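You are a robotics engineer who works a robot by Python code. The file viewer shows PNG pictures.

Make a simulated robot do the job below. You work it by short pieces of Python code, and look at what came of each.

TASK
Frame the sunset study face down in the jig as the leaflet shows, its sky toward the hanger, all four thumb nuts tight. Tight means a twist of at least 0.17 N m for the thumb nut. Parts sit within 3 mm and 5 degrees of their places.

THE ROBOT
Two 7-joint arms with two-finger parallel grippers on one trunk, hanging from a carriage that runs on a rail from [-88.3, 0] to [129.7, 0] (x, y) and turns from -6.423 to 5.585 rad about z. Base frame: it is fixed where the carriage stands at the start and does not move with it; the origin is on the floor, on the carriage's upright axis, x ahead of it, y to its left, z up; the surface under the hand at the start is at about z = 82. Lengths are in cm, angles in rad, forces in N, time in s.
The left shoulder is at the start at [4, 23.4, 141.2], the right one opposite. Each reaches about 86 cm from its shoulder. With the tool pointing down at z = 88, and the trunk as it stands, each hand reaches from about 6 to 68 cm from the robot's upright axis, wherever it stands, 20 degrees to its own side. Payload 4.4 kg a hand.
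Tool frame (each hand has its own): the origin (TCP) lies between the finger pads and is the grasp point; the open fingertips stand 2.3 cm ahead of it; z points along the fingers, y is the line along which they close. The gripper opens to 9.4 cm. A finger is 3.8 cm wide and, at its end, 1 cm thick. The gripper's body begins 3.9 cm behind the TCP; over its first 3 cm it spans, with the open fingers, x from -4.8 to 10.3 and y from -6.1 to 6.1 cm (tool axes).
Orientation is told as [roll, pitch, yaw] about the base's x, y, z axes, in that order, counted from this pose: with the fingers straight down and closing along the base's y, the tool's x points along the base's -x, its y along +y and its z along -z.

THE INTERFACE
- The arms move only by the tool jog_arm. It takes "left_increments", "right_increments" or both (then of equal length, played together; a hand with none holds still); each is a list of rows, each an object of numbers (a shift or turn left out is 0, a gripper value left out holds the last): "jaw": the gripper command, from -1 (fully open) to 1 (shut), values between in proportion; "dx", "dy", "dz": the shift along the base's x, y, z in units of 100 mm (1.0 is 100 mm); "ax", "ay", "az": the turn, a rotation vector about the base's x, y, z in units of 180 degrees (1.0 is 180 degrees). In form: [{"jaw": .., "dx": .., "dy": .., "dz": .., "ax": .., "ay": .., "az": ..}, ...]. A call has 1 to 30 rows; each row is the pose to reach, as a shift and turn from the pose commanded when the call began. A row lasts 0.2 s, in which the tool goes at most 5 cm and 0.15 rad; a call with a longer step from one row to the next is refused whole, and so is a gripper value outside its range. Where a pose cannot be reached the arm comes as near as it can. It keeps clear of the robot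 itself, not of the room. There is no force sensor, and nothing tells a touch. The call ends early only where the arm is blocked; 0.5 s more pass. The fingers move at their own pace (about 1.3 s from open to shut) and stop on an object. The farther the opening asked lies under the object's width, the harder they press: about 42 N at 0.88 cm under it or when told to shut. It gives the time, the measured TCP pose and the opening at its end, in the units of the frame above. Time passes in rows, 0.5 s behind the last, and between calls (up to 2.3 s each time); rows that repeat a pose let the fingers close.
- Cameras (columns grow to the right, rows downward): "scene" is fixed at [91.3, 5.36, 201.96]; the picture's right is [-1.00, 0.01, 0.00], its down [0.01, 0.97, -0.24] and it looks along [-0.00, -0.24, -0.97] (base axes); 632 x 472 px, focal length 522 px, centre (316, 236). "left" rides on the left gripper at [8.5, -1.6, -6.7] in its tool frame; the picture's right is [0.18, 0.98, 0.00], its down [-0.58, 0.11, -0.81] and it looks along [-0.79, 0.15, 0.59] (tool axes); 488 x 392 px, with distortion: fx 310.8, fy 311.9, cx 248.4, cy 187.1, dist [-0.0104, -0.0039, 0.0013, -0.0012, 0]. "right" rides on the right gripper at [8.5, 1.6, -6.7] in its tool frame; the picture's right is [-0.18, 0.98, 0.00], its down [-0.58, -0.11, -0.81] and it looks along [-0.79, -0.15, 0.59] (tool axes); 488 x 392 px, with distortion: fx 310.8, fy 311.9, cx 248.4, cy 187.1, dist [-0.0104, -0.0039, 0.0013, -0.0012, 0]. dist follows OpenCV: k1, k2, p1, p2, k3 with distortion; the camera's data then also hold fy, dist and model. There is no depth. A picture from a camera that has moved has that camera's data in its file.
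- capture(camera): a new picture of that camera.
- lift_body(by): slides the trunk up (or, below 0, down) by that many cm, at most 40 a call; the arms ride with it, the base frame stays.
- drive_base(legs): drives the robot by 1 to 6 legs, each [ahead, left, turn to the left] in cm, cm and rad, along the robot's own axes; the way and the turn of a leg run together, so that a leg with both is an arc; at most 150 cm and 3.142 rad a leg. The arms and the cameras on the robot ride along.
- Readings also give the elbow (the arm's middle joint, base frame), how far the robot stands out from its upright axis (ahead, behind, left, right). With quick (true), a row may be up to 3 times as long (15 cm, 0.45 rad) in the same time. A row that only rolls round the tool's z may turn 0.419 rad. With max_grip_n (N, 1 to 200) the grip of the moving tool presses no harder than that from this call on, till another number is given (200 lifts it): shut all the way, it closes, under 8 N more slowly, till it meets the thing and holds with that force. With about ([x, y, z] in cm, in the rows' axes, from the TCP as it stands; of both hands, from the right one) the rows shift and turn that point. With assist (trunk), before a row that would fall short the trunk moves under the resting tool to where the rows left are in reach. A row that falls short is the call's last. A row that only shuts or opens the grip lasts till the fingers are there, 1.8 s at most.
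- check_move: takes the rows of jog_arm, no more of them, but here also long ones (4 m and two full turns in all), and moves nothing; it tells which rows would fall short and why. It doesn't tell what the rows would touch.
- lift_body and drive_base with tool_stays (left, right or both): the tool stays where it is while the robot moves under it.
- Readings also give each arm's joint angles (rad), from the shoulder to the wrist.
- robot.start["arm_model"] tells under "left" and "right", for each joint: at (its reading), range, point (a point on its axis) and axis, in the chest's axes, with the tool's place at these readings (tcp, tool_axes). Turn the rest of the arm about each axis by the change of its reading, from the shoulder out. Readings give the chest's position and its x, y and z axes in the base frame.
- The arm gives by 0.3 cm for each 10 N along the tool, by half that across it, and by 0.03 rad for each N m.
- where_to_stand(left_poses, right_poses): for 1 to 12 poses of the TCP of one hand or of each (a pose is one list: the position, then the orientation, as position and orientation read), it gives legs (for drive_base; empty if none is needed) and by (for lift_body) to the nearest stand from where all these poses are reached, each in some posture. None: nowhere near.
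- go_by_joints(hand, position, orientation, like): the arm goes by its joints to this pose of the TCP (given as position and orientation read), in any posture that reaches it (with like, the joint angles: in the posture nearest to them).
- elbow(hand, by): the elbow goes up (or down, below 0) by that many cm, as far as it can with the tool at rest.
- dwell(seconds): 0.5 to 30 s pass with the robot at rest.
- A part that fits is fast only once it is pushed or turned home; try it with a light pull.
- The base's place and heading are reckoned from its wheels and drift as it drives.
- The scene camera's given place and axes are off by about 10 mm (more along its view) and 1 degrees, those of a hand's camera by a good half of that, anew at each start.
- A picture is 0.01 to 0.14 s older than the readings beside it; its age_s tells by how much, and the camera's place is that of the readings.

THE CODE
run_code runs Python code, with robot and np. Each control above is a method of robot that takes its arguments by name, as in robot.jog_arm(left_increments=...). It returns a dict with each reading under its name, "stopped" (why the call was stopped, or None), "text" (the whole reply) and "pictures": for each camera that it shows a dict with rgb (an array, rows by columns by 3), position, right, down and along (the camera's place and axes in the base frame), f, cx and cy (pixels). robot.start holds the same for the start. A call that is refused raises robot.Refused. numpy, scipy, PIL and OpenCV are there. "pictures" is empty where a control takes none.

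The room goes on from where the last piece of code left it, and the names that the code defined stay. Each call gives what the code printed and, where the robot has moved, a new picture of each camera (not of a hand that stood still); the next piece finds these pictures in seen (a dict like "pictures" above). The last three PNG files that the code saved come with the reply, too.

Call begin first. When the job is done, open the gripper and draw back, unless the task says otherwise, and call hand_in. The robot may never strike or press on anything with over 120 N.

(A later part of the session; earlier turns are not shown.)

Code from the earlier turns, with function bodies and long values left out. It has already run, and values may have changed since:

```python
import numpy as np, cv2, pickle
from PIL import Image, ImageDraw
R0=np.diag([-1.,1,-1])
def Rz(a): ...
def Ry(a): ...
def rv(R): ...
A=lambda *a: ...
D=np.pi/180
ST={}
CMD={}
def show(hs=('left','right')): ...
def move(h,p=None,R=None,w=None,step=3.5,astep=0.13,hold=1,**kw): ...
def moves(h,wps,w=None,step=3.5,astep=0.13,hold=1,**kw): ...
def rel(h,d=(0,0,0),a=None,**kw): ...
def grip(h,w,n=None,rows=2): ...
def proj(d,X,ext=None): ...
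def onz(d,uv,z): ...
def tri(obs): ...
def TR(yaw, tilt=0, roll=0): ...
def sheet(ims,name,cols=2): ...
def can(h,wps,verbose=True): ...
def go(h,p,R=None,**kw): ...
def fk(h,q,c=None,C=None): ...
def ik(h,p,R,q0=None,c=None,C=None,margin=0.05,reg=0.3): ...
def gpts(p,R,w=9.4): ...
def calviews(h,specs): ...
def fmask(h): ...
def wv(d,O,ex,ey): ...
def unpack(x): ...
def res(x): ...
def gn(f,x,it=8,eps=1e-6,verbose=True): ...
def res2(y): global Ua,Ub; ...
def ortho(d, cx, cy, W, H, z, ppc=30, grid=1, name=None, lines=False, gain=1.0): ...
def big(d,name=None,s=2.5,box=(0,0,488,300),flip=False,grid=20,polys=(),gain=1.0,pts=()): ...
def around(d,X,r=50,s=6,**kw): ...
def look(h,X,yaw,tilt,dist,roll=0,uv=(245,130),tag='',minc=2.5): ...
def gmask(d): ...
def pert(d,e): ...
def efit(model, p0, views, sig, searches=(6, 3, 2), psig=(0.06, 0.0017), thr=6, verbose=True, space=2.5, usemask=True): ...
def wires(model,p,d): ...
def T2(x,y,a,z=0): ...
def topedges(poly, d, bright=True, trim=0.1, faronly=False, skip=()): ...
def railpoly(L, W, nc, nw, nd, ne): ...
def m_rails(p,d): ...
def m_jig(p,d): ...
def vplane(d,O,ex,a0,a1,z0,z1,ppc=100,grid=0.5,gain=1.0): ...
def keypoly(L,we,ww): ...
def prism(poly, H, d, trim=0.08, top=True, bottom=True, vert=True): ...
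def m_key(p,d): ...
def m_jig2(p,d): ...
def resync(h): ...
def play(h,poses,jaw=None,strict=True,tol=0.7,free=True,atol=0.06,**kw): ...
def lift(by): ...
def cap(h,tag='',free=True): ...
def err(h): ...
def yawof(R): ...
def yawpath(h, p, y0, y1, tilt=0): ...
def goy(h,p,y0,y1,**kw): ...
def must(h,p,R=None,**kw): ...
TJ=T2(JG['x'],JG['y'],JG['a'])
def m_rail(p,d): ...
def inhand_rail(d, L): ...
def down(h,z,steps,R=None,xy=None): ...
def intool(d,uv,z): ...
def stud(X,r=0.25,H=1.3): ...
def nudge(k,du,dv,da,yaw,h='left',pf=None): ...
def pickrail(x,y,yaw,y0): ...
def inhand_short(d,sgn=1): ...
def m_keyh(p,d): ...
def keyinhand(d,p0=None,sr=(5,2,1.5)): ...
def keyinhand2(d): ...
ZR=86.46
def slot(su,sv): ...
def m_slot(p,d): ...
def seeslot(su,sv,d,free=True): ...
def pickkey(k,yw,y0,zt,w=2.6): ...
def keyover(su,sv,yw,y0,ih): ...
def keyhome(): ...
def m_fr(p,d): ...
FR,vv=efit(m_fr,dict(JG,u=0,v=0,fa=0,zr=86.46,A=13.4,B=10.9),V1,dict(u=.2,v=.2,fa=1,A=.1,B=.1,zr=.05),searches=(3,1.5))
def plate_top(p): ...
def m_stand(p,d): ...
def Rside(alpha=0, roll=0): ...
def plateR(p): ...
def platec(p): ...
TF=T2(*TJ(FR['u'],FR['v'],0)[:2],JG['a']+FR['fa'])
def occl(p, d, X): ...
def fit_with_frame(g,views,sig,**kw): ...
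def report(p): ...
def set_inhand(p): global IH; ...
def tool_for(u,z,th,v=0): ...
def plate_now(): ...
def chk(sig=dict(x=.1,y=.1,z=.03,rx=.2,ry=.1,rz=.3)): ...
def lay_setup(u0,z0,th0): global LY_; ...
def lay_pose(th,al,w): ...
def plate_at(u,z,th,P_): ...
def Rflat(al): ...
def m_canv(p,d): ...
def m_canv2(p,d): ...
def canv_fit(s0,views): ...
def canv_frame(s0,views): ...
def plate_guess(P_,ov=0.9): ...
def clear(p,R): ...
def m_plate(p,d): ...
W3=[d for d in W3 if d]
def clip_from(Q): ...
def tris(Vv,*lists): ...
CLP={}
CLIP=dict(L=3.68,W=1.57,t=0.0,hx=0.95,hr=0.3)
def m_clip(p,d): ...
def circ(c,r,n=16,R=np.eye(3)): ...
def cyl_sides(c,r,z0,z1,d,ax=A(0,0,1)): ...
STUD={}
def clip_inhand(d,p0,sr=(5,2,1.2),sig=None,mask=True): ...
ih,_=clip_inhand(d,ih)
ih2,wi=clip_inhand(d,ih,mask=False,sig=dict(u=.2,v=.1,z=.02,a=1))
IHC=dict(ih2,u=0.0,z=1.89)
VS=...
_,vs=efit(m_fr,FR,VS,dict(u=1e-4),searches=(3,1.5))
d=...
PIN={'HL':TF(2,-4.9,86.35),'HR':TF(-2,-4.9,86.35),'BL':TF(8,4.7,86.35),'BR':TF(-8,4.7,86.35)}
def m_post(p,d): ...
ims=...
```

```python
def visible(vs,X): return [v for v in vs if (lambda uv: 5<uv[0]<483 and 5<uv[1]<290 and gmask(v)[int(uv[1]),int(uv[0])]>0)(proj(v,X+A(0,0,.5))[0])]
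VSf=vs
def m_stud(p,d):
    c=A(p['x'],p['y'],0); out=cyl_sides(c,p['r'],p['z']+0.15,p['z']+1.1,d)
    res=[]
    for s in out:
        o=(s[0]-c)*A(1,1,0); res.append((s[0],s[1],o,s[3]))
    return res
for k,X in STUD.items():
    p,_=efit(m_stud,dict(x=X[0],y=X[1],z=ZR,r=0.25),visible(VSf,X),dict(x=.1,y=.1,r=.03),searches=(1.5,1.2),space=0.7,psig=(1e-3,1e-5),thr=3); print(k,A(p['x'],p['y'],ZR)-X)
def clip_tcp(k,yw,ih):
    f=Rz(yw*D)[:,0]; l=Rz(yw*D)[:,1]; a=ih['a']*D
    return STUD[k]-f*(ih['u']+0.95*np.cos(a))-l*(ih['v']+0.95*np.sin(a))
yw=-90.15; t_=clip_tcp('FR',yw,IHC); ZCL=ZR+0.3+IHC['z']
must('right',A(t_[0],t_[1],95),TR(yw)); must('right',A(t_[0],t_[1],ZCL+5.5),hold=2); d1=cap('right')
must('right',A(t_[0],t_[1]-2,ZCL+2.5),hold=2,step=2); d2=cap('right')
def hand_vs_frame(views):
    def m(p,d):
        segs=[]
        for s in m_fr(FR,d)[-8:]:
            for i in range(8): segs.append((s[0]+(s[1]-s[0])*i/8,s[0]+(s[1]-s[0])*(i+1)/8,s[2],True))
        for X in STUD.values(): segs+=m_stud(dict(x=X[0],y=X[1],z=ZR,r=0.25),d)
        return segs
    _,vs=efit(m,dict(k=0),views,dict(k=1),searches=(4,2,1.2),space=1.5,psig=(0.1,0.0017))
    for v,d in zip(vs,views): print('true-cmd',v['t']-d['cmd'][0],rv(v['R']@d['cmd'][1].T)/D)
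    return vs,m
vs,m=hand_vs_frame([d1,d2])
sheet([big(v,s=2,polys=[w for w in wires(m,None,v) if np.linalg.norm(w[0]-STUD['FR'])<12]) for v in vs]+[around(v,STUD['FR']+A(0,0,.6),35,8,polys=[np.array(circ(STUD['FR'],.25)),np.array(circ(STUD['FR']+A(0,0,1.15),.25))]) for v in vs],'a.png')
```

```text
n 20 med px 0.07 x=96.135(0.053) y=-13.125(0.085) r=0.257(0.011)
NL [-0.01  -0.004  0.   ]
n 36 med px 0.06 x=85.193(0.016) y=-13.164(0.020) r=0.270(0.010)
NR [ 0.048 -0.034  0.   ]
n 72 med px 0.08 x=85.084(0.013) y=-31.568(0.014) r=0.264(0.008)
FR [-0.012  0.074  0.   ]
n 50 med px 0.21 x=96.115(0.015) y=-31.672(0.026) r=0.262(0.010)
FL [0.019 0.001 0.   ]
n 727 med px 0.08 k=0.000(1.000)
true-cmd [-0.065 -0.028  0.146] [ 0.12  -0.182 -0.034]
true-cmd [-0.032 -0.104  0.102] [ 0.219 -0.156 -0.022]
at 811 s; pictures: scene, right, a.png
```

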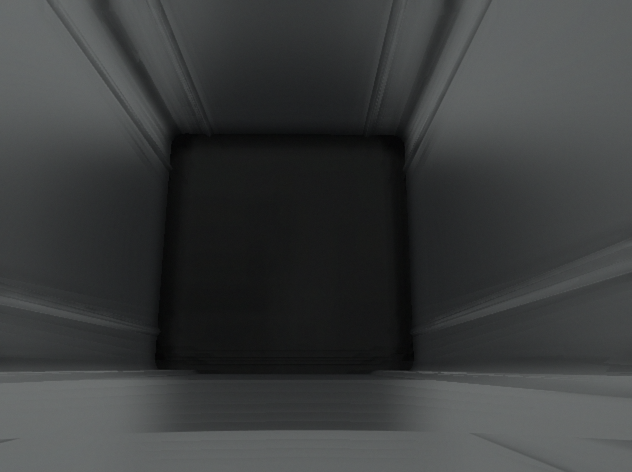

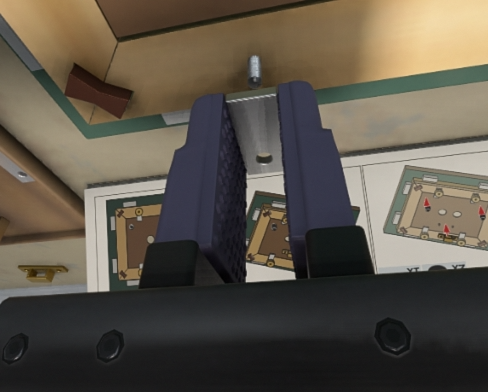

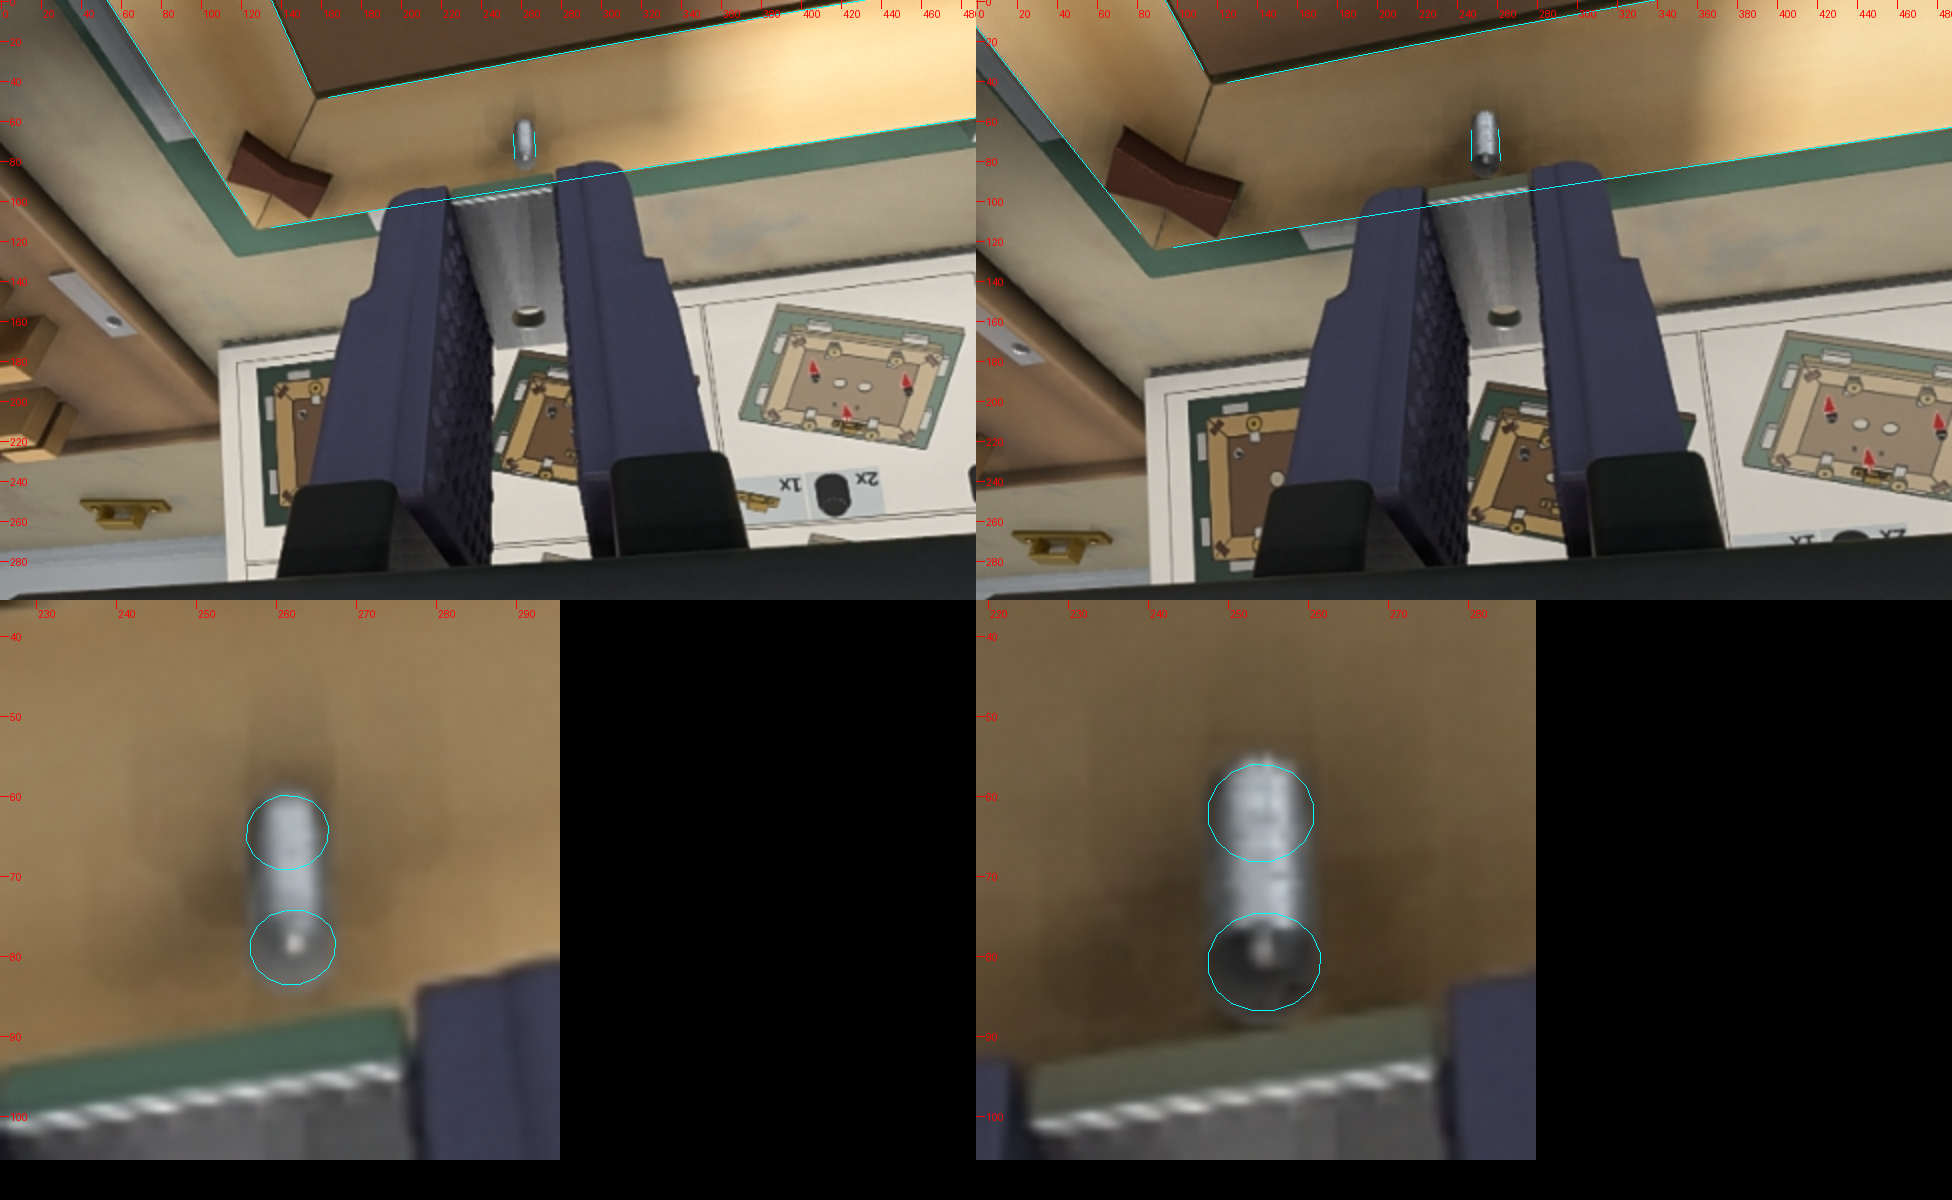

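```python
xy=t_[:2]+A(0.04,0.07)
must('right',A(*xy,ZCL+2.4),hold=1,step=1)
ims=[]
for dz in(1.6,1.25,1.0,0.7):
    down('right',ZCL,(dz,),xy=xy); ims.append(big(cap('right',free=False),s=7,box=(225,120,305,200),grid=10,gain=1.4))
    if err('right')[0][2]>0.3: break
sheet(ims,'a.png',2)
```

```text
1.6 [ 0.038 -0.028 -0.07 ] [ 0.057 -0.229  0.024] 1.52
1.25 [ 0.078 -0.018  0.1  ] [ 0.171 -0.23   0.023] 1.52
1.0 [-0.022  0.012 -0.12 ] [ 0.171 -0.23   0.023] 1.52
0.7 [-0.052 -0.128  0.11 ] [ 0.171 -0.23   0.023] 1.52
at 816 s; pictures: scene, right, a.png
```

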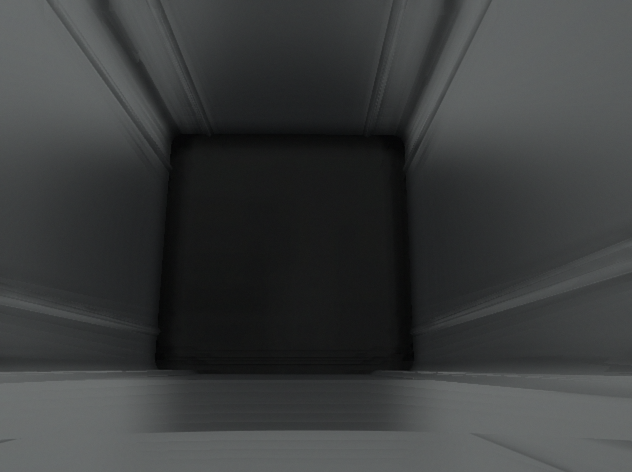

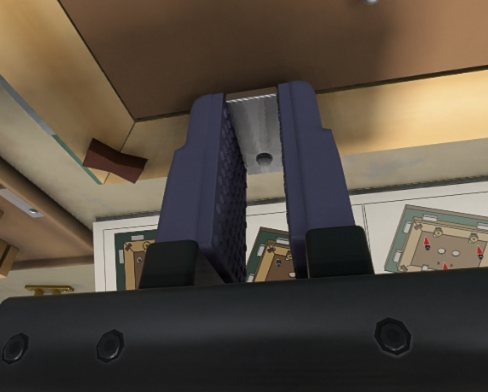

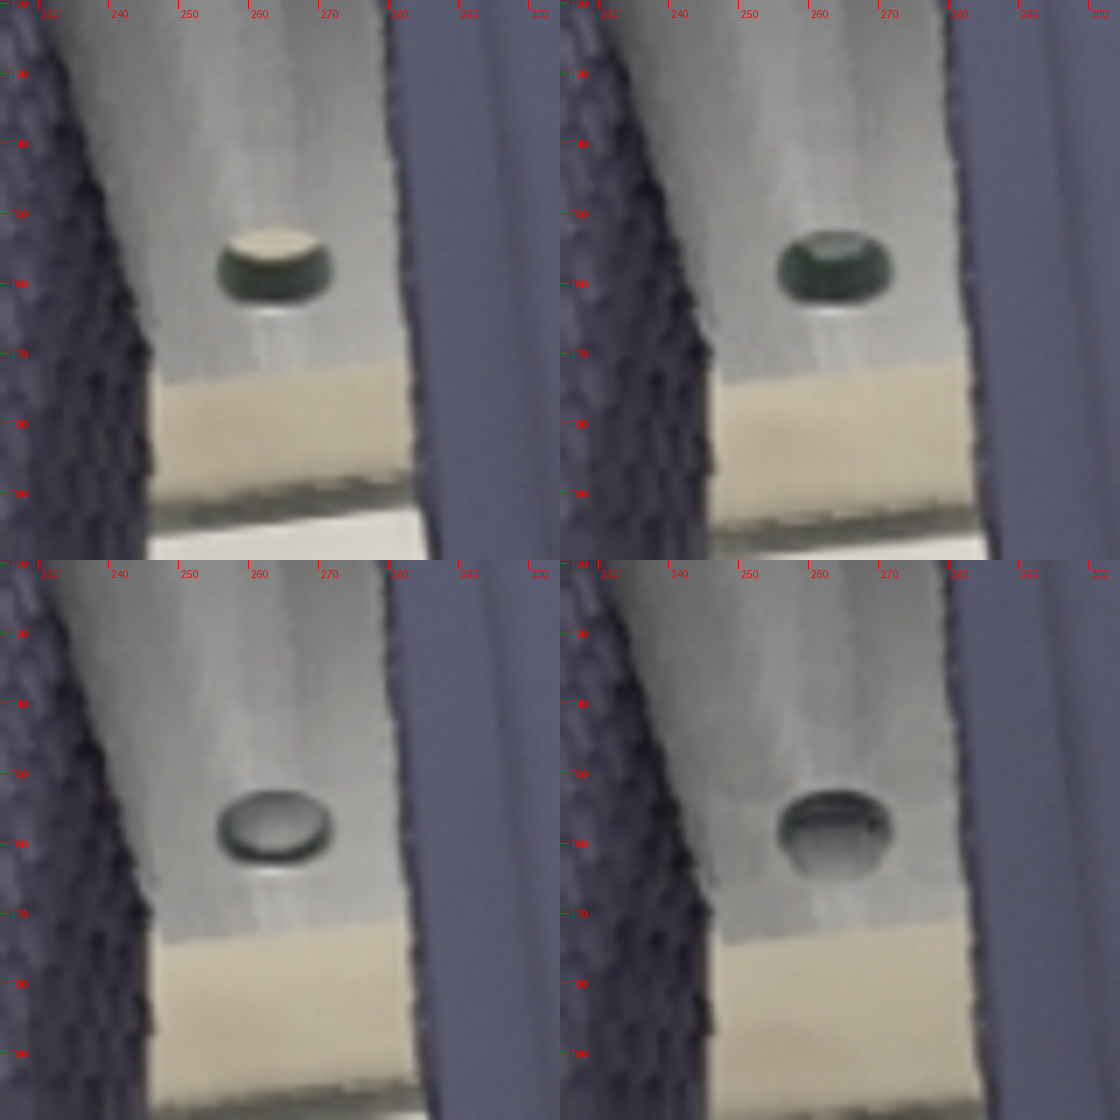

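```python
import inspect
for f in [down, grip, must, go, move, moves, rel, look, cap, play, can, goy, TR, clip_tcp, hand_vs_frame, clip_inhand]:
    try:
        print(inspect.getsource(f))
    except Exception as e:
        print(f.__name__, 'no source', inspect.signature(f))
show()
```

```text
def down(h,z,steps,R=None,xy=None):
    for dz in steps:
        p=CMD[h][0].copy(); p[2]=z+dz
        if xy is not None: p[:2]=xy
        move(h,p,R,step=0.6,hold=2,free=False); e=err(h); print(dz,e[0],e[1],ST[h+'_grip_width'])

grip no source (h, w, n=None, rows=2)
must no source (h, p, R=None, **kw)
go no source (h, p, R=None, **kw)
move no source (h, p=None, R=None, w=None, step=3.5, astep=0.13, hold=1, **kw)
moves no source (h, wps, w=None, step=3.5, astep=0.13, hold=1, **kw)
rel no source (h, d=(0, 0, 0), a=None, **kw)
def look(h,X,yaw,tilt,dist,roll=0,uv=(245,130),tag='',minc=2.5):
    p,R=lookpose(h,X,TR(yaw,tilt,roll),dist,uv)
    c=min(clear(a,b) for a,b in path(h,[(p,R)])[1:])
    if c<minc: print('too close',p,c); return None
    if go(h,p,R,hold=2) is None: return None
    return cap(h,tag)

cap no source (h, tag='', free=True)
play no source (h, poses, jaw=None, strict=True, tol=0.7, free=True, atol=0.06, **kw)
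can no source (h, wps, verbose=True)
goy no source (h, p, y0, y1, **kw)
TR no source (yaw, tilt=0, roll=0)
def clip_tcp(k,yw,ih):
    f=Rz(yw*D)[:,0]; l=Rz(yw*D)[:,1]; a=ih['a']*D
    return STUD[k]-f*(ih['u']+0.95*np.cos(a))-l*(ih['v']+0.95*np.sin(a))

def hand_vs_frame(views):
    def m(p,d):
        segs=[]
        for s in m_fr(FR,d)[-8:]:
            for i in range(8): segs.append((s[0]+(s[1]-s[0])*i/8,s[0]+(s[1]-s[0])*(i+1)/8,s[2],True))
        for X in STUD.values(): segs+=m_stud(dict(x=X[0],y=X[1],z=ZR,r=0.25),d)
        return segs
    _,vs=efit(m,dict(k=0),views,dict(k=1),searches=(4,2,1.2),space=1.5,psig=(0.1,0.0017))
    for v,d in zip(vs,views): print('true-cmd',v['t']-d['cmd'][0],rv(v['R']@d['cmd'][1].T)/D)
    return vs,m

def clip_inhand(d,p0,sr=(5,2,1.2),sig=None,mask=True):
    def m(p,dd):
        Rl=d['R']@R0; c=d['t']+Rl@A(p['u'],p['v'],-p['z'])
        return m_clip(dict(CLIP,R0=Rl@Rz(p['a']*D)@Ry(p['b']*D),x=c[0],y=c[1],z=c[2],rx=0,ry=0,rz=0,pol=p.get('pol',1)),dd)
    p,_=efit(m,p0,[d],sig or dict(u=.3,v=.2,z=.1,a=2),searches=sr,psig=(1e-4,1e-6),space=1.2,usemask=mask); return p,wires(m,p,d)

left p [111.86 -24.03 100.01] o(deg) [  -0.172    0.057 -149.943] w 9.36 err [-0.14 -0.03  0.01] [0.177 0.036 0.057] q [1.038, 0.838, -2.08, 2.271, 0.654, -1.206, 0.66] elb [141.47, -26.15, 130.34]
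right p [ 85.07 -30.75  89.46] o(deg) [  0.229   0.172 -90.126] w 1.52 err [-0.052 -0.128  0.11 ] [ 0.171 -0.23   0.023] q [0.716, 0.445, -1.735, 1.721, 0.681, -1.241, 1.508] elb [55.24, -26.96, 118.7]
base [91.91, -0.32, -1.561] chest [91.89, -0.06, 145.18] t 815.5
at 816 s; pictures: none, as the robot has not moved
```

```python
print(ZCL, CMD['right'][0])
down('right',ZCL,(0.4,0.15,0.0,-0.1))
d=cap('right'); big(d,'a.png',2)
```

```text
88.64999999999999 [ 85.122 -30.622  89.35 ]
0.4 [-0.042 -0.028 -0.03 ] [ 0.171 -0.23   0.023] 1.52
0.15 [-0.052 -0.008 -0.11 ] [ 0.057 -0.229  0.024] 1.52
0.0 [-0.022  0.072  0.03 ] [ 0.057 -0.229  0.024] 1.52
-0.1 [-0.022  0.072  0.11 ] [ 0.057 -0.115  0.024] 1.52
at 818 s; pictures: scene, right, a.png
```

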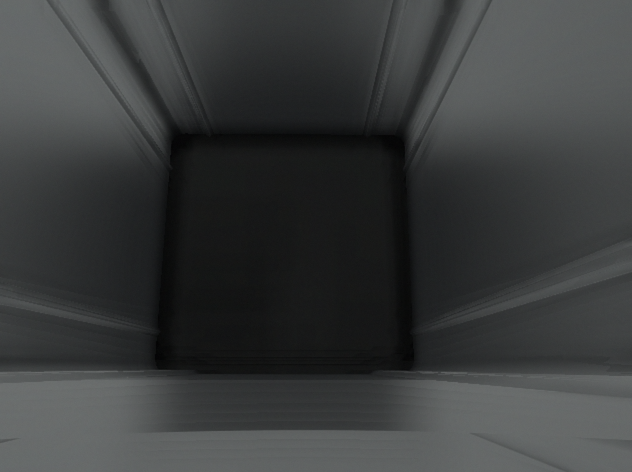

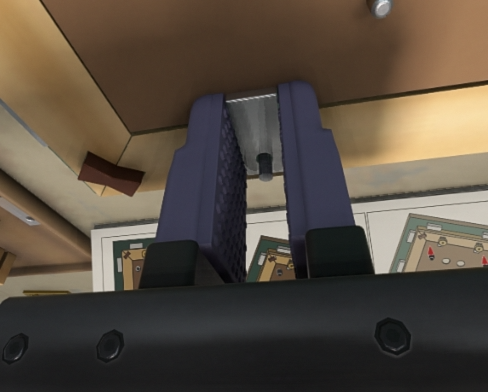

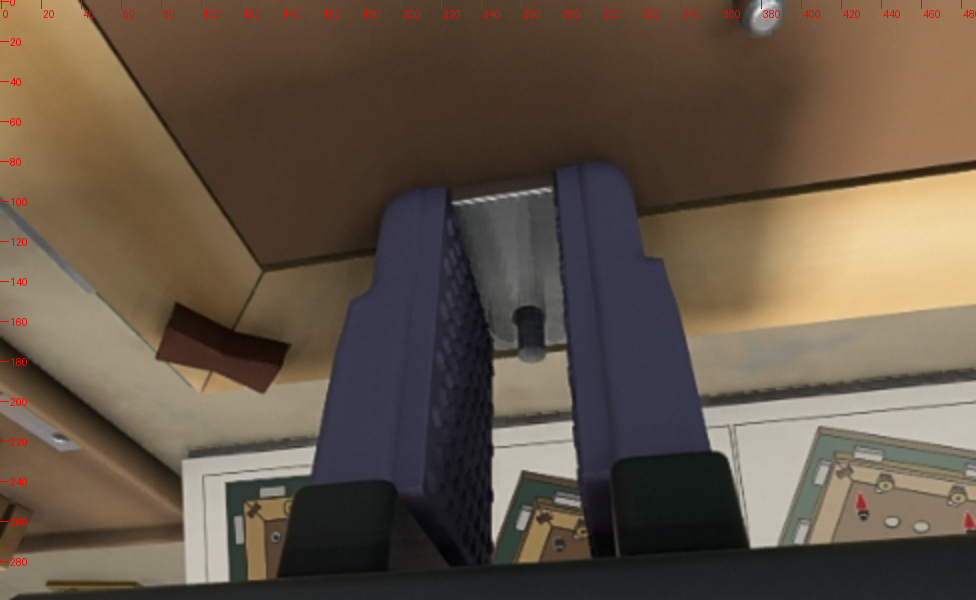

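```python
move('right',CMD['right'][0]+A(0,0,0.12),hold=1,free=False)
grip('right',2.5)
rel('right',(0,0,5),step=1.5)
d=cap('right'); big(d,'a.png',2); show()
```

```text
left p [111.87 -24.   100.  ] o(deg) [  -0.172    0.057 -149.943] w 9.36 err [-0.13  0.    0.  ] [0.177 0.036 0.057] q [1.037, 0.838, -2.08, 2.269, 0.654, -1.204, 0.66] elb [141.47, -26.15, 130.34]
right p [ 85.08 -30.6   93.75] o(deg) [  0.115   0.057 -90.126] w 2.54 err [-0.042  0.022  0.08 ] [ 0.057 -0.115  0.024] q [0.764, 0.48, -1.721, 1.854, 0.714, -1.33, 1.548] elb [53.9, -27.95, 119.88]
base [91.91, -0.32, -1.561] chest [91.89, -0.04, 145.22] t 821.2
at 821 s; pictures: scene, right, a.png
```

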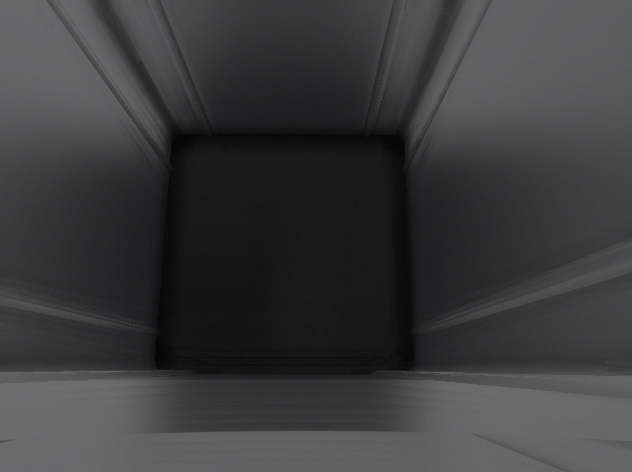

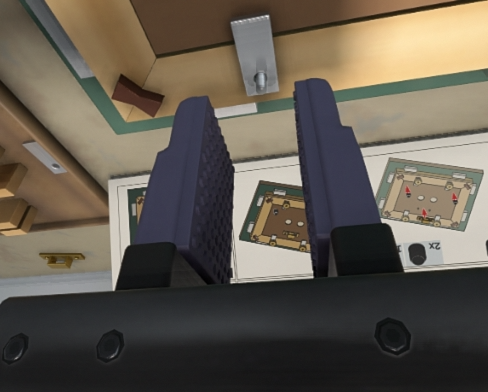

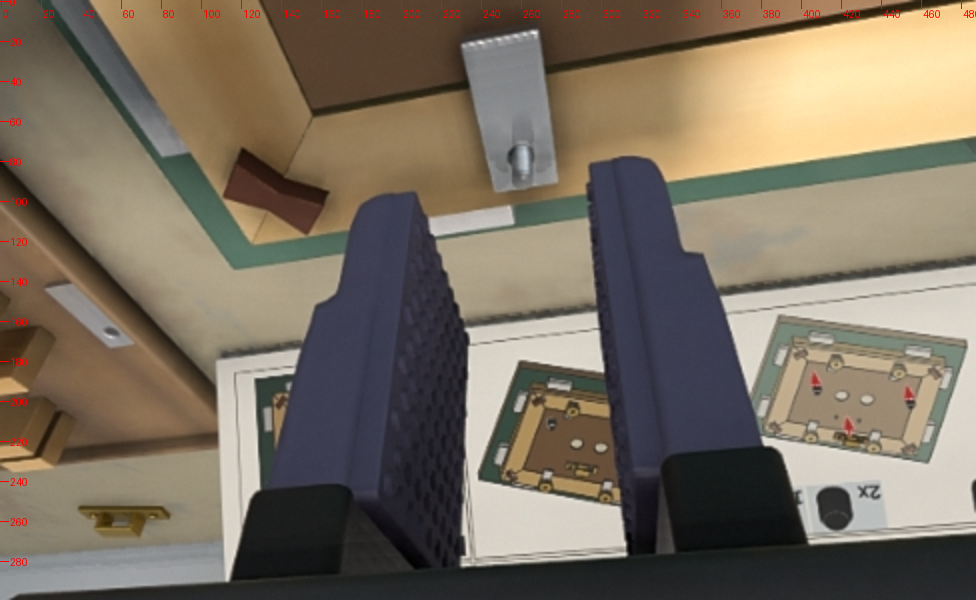

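```python
rel('right',(0,0,4))
V=[]
for X,yw,tl,ds in [((66,-19,83),-90,-15,19),((66,-37,83),-90,-15,19)]:
    d=look('right',A(*X),yw,tl,ds,uv=(245,60))
    if d is not None: V.append(d); print(CMD['right'][0])
for i,d in enumerate(V): big(d,f'v{i}.png',2)
```

```text
[ 67.007 -14.258  92.518]
[ 67.007 -32.258  92.518]
at 826 s; pictures: scene, right, v0.png, v1.png
```

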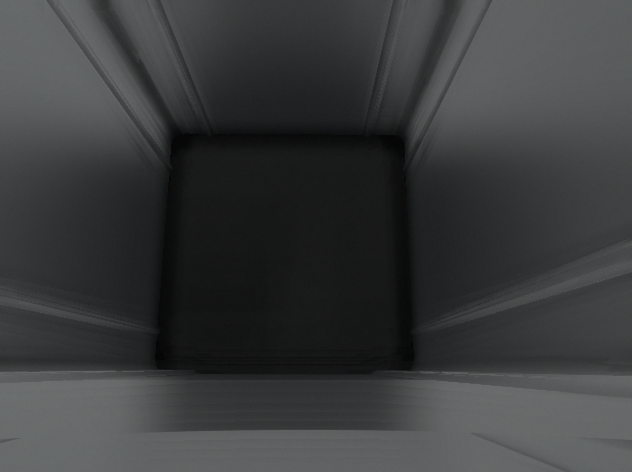

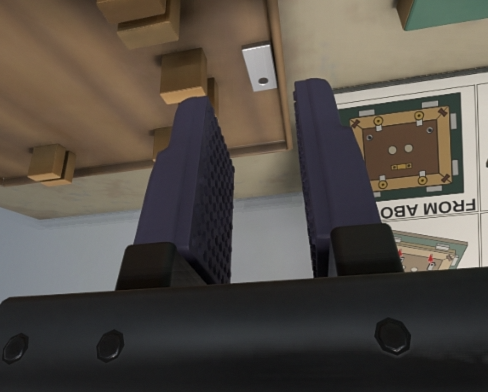

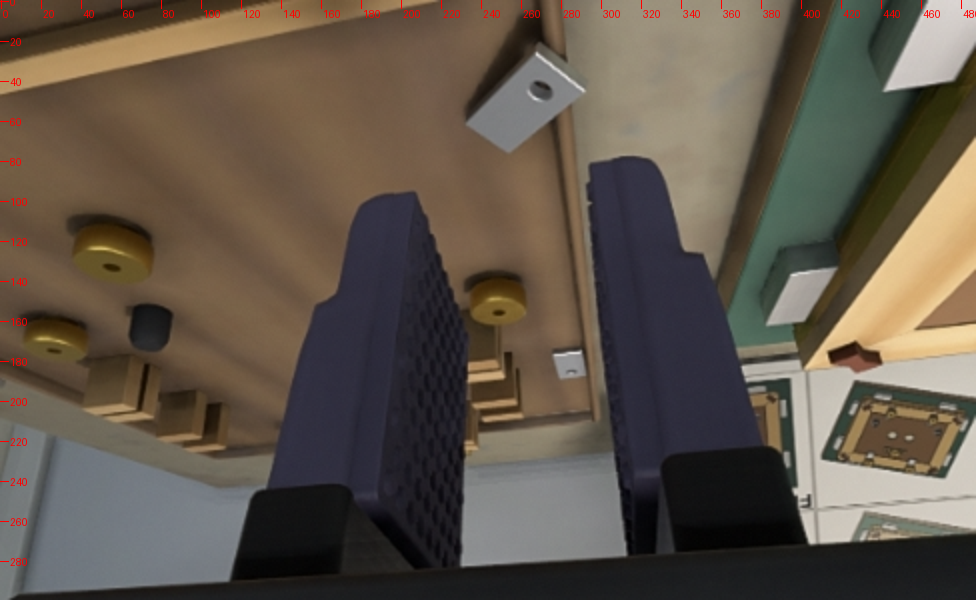

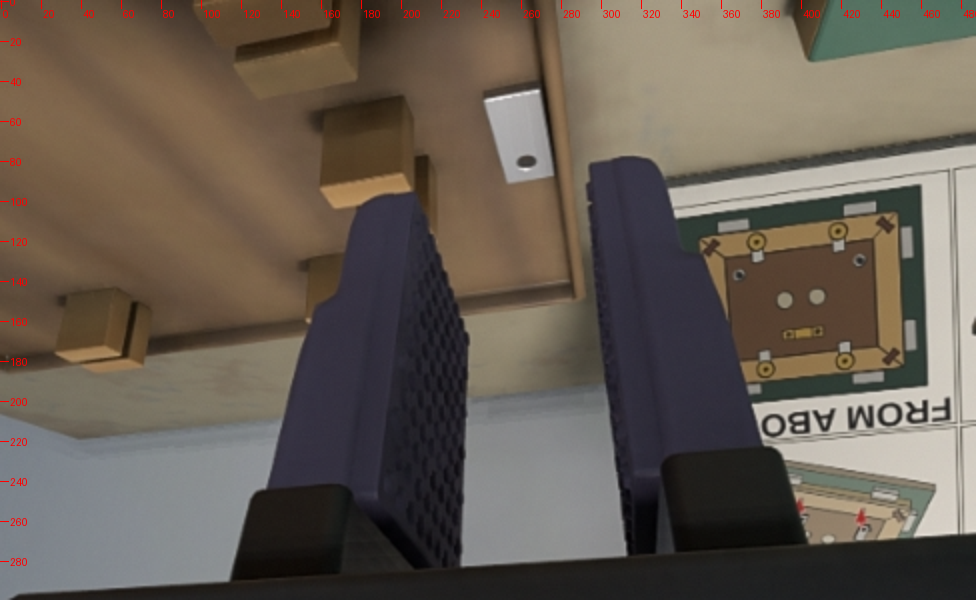

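```python
print(CLP[2]); print(CLP[4]); print(CLIP)
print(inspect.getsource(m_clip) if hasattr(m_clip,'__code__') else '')
print(type(W3), len(W3) if isinstance(W3,list) else W3.keys())
for uv in [(241,50),(269.5,45),(276,88),(254,91),(263,81)]:
    print(uv,[np.round(onz(V[1],uv,z),2) for z in (82.9,)])
for uv in [(276,174),(290.5,174),(292,188.5),(279,189)]:
    print(uv,[np.round(onz(V[0],uv,z),2) for z in (82.9,)])
for a,b in zip([(241,50),(269.5,45),(276,88),(254,91)],[(276,175.5),(290.5,174.5),(292,188.5),(279,189)]):
    print(tri([V[1],V[0]],[a,b]))
```

```text
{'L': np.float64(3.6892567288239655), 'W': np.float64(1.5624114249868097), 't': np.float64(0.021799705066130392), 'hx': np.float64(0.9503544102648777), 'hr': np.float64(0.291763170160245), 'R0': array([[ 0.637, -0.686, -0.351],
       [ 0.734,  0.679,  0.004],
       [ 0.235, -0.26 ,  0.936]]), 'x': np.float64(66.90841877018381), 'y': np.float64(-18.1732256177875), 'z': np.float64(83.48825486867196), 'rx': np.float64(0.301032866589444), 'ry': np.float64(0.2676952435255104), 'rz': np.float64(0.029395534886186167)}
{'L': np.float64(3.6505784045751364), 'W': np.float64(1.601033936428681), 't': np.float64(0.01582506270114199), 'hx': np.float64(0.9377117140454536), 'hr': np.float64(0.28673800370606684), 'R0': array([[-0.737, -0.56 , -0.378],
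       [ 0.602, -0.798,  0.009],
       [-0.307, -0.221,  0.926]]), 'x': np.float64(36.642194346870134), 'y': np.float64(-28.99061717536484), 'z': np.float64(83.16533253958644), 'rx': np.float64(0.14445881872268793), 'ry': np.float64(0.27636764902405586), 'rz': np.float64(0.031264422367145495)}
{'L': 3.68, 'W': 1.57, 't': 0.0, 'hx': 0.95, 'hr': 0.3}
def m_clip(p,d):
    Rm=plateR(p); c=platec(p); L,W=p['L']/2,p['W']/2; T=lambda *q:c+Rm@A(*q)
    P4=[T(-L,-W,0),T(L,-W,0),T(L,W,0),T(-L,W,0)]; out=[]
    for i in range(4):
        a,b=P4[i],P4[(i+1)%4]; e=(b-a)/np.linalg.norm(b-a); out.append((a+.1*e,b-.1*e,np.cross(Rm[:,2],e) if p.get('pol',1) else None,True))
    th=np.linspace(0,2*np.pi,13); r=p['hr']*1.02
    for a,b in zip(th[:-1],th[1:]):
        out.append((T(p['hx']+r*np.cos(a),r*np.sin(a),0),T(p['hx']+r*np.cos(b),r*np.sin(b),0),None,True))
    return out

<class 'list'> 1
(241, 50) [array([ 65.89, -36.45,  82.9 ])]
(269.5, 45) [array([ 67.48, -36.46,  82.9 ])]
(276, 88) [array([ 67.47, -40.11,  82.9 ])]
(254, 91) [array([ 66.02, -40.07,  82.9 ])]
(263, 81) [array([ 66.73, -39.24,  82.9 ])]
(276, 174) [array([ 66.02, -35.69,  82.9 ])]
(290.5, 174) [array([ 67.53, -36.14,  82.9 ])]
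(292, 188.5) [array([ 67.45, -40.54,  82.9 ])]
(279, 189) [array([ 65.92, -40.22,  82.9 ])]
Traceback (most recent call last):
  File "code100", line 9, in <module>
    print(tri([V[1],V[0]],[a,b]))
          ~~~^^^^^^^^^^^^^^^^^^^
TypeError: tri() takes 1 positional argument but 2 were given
at 826 s; pictures: none, as the robot has not moved
```

```python
p0=dict(CLIP,R0=Rz(-90*D),x=66.72,y=-38.28,z=82.9,rx=0,ry=0,rz=0)
p,vs=efit(m_clip,p0,[V[1],V[0]]+W3,dict(x=.5,y=.5,z=.3,rx=.1,ry=.1,rz=.1),searches=(5,3,2,1.2),psig=(0.05,0.002),space=1.2)
print({k:np.round(v,3) for k,v in p.items() if k!='R0'}); print(plateR(p)); CLP[3]=p
ims=[]
for v in vs:
    uv=proj(v,platec(p))
    print(uv)
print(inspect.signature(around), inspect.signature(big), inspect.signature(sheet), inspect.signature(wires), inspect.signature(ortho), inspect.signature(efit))
```

```text
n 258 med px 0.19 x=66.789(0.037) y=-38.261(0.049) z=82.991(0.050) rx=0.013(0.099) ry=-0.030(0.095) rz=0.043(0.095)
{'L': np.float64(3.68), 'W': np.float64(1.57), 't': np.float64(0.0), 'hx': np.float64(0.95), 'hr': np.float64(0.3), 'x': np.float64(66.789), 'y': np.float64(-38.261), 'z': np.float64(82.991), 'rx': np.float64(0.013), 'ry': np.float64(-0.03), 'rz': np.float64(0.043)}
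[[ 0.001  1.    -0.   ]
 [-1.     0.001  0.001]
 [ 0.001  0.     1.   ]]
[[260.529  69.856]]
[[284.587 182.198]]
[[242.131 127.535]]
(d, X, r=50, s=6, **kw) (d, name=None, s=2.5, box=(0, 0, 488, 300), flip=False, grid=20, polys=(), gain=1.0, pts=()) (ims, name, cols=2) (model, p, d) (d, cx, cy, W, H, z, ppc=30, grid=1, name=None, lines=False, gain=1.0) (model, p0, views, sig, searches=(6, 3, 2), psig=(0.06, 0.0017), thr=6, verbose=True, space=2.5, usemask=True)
at 826 s; pictures: none, as the robot has not moved
```

```python
p,vs=efit(m_clip,p0,[V[1],V[0]]+W3,dict(x=.5,y=.5,z=.3,rx=15,ry=15,rz=5),searches=(5,3,2,1.2),psig=(0.05,0.002),space=1.2)
print(plateR(p)); CLP[3]=p
ims=[around(v,platec(p),r=40,s=6,polys=wires(m_clip,p,v)) for v in vs]
sheet(ims,'a.png',3)
ortho(V[1],65,-38,14,16,82.6,ppc=40,name='b.png')
```

```text
n 270 med px 0.21 x=66.793(0.037) y=-38.269(0.053) z=82.994(0.052) rx=3.457(1.080) ry=-0.507(0.327) rz=0.777(0.308)
[[ 0.013  0.998 -0.06 ]
 [-1.     0.014  0.008]
 [ 0.009  0.06   0.998]]
at 826 s; pictures: a.png, b.png
```

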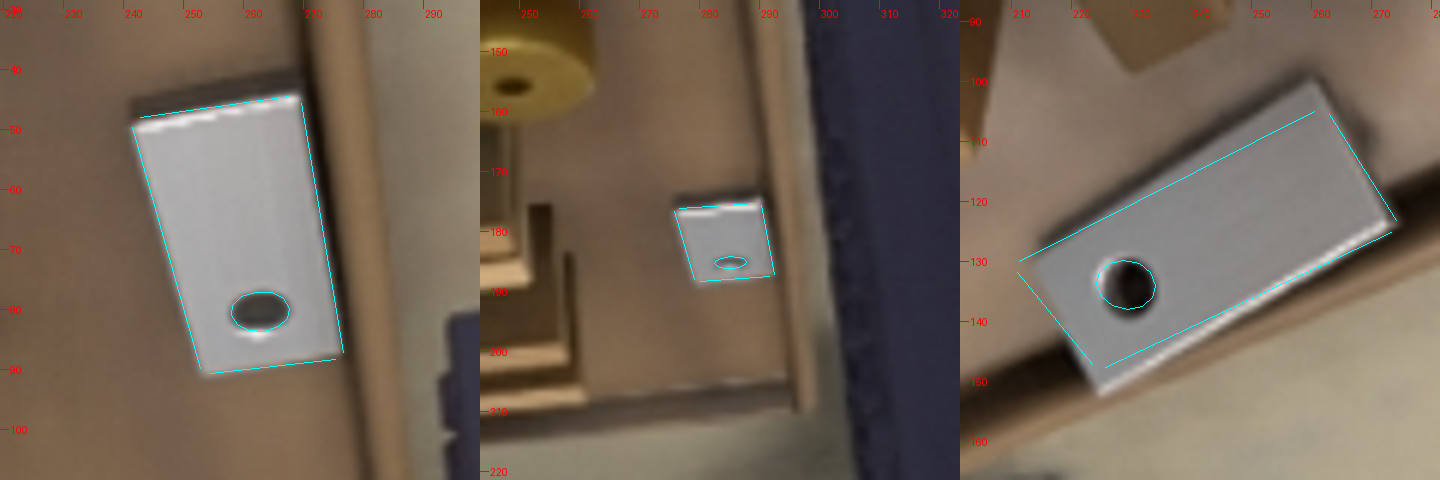

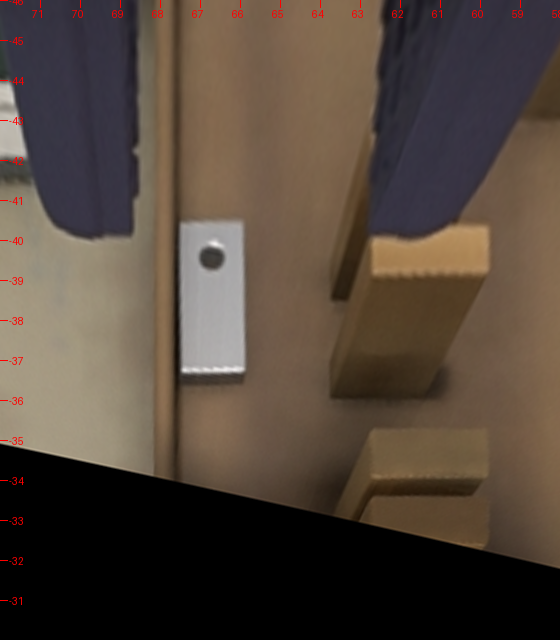

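```python
def clip_grasp(p,s,back,depth=0.3):
    Rm=plateR(p); c=platec(p)
    Rl=Rm@Rz(np.pi) if back else Rm       # local: x fwd, y left, z up
    Rt=Rl@R0.T
    return c+s*Rm[:,0]+(2.3-depth)*Rm[:,2], Rt, Rm[:,2]
print(R0, TR(0))
pg,Rg,n=clip_grasp(CLP[2],1.0,True)
print(pg,Rg)
rel('right',(0,0,4))
print(can('right',[(pg+n*9-Rg@R0[:,0]*(-3),Rg),(pg+n*4,Rg),(pg,Rg)]))
```

```text
[[-1.  0.  0.]
 [ 0.  1.  0.]
 [ 0.  0. -1.]] [[-1.  0.  0.]
 [ 0.  1.  0.]
 [ 0.  0. -1.]]
[ 66.858 -17.431  85.597] [[ 0.639  0.688  0.344]
 [ 0.734 -0.679 -0.004]
 [ 0.231  0.255 -0.939]]
True
at 827 s; pictures: scene, right
```

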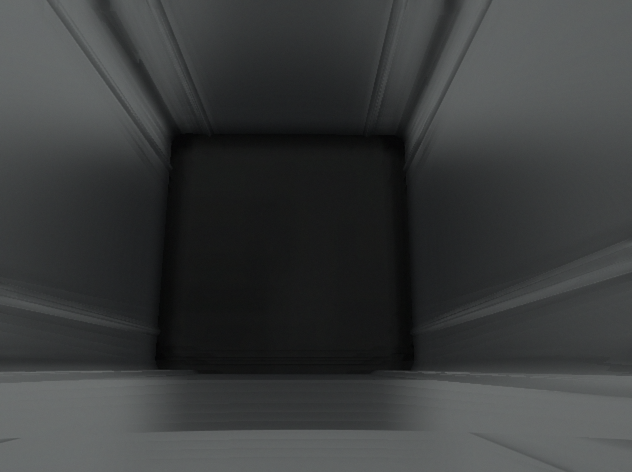

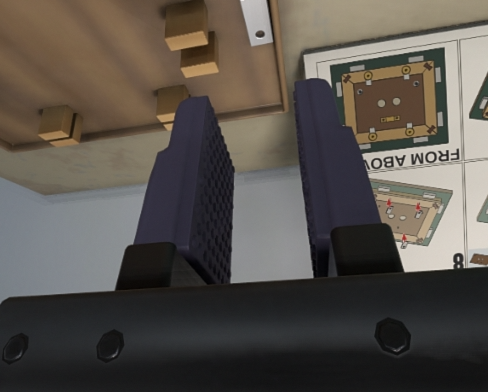

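```python
fw=(Rg@R0)[:,0]
must('right',pg+n*6-fw*3,Rg,hold=2); a=cap('right')
must('right',pg+n*2.5-fw*0.5,Rg,hold=2); b=cap('right')
p,vs=efit(m_clip,dict(CLP[2],**CLIP),[a,b,V[0]],dict(x=.5,y=.5,z=.3,rx=5,ry=5,rz=5),searches=(5,3,2,1.2),psig=(0.04,0.002),space=1.2)
print(platec(p),plateR(p))
ims=[around(v,platec(p),r=50,s=5,polys=wires(m_clip,p,v)) for v in vs]
sheet(ims,'a.png',3); CLP[2]=p; print(err('right'))
```

```text
n 441 med px 0.12 x=66.937(0.026) y=-18.067(0.035) z=83.673(0.045) rx=1.086(0.552) ry=-0.149(0.236) rz=0.102(0.164)
[ 66.937 -18.067  83.673] [[ 0.635 -0.694 -0.339]
 [ 0.735  0.678 -0.01 ]
 [ 0.237 -0.243  0.941]]
(array([-0.127, -0.037,  0.081]), array([-0.269,  0.132,  0.083]))
at 830 s; pictures: scene, right, a.png
```

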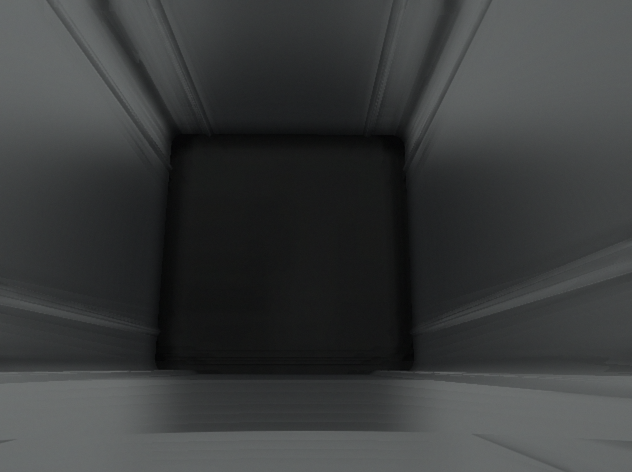

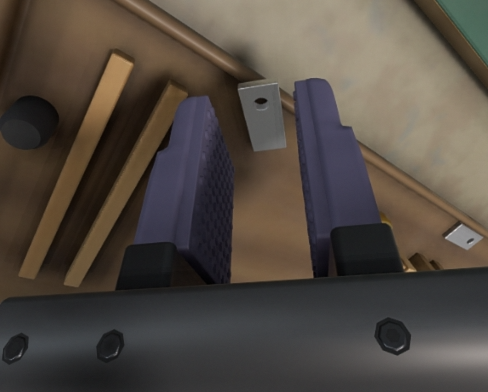

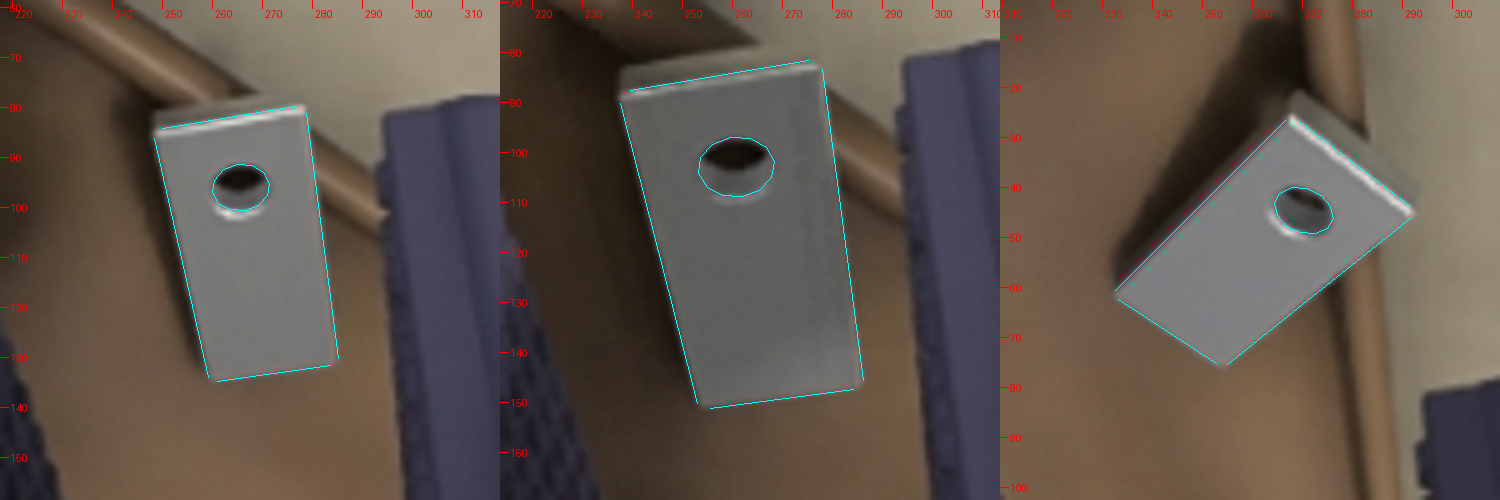

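```python
pg,Rg,n=clip_grasp(CLP[2],1.0,True,depth=0.41)
def approach(h,pg,Rg,n,steps):
    for dz in steps:
        move(h,pg+n*dz,Rg,step=0.7,hold=2,free=False); e=err(h); print(dz,e[0],'along n',round(float(e[0]@n),2),e[1])
approach('right',pg,Rg,n,(1.0,0.4,0.15,0))
d=cap('right',free=False); big(d,'a.png',3,box=(150,30,400,230))
p,w=clip_inhand(d,dict(u=1.0,v=0,z=1.89,a=180,b=0)); print(p)
```

```text
1.0 [0.069 0.072 0.092] along n 0.06 [ 0.057 -0.219 -0.173]
0.4 [-0.115  0.006  0.126] along n 0.16 [ 0.057 -0.219 -0.173]
0.15 [-0.03   0.073  0.101] along n 0.1 [ 0.057 -0.219 -0.173]
0 [-0.001 -0.088  0.082] along n 0.08 [ 0.057 -0.219 -0.173]
n 164 med px 0.12 u=0.941(0.020) v=0.047(0.004) z=1.936(0.020) a=180.025(0.185)
{'u': np.float64(0.9410825228005107), 'v': np.float64(0.04747241008160355), 'z': np.float64(1.9362932574551839), 'a': np.float64(180.02480768424425), 'b': 0}
at 833 s; pictures: scene, right, a.png
```

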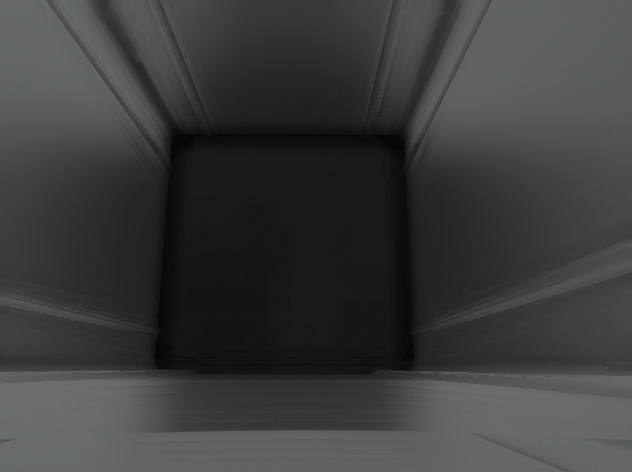

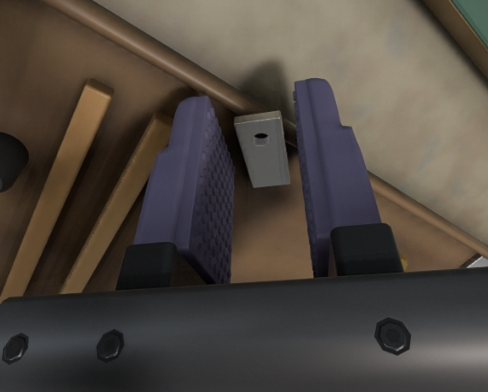

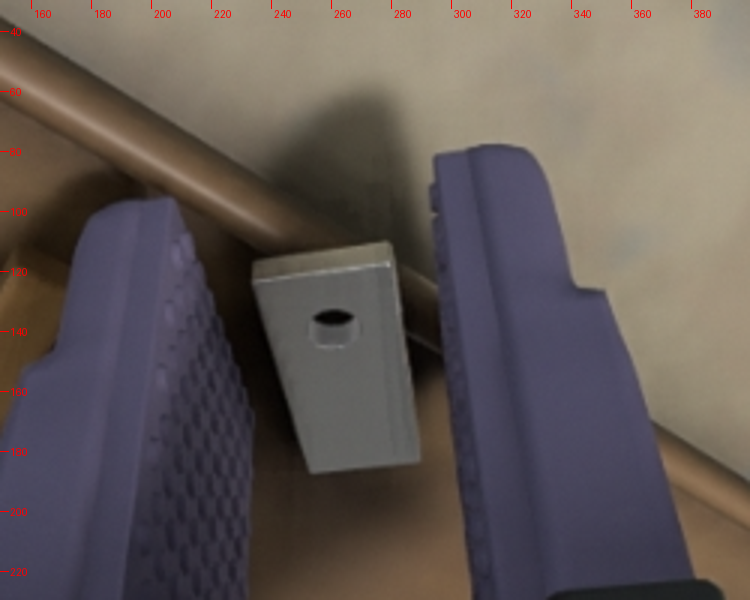

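```python
grip('right',0,n=15)
print(ST['right_grip_width'])
move('right',pg+n*2.5,Rg,step=1.0,hold=1)
must('right',A(68,-18,95),TR(-110),hold=2)
d=cap('right'); p,w=clip_inhand(d,dict(u=0.94,v=0.02,z=1.93,a=180,b=0),sig=dict(u=.3,v=.2,z=.1,a=2,b=3),mask=False); print(p); IH2=p
big(d,'a.png',4,box=(180,60,340,220),polys=w,gain=1.4); show()
```

```text
1.53
n 155 med px 0.32 u=1.291(0.057) v=-0.142(0.007) z=2.263(0.053) a=177.409(0.248) b=2.089(0.413)
{'u': np.float64(1.2908433696932031), 'v': np.float64(-0.14245343822347728), 'z': np.float64(2.262634485213956), 'a': np.float64(177.40919304069163), 'b': np.float64(2.08853410799271)}
left p [111.85 -24.04  99.99] o(deg) [  -0.172    0.057 -149.943] w 9.36 err [-0.15 -0.04 -0.01] [0.177 0.036 0.057] q [1.037, 0.838, -2.08, 2.267, 0.654, -1.204, 0.66] elb [141.76, -26.13, 130.09]
right p [ 67.99 -18.04  95.02] o(deg) [  -0.229    0.229 -110.065] w 1.53 err [-0.01 -0.04  0.02] [ 0.294  0.137 -0.065] q [0.63, 0.99, -1.859, 2.225, 0.421, -1.187, 1.93] elb [38.84, -17.08, 125.89]
base [91.91, -0.32, -1.561] chest [91.83, -0.07, 145.29] t 837.4
at 837 s; pictures: scene, right, a.png
```

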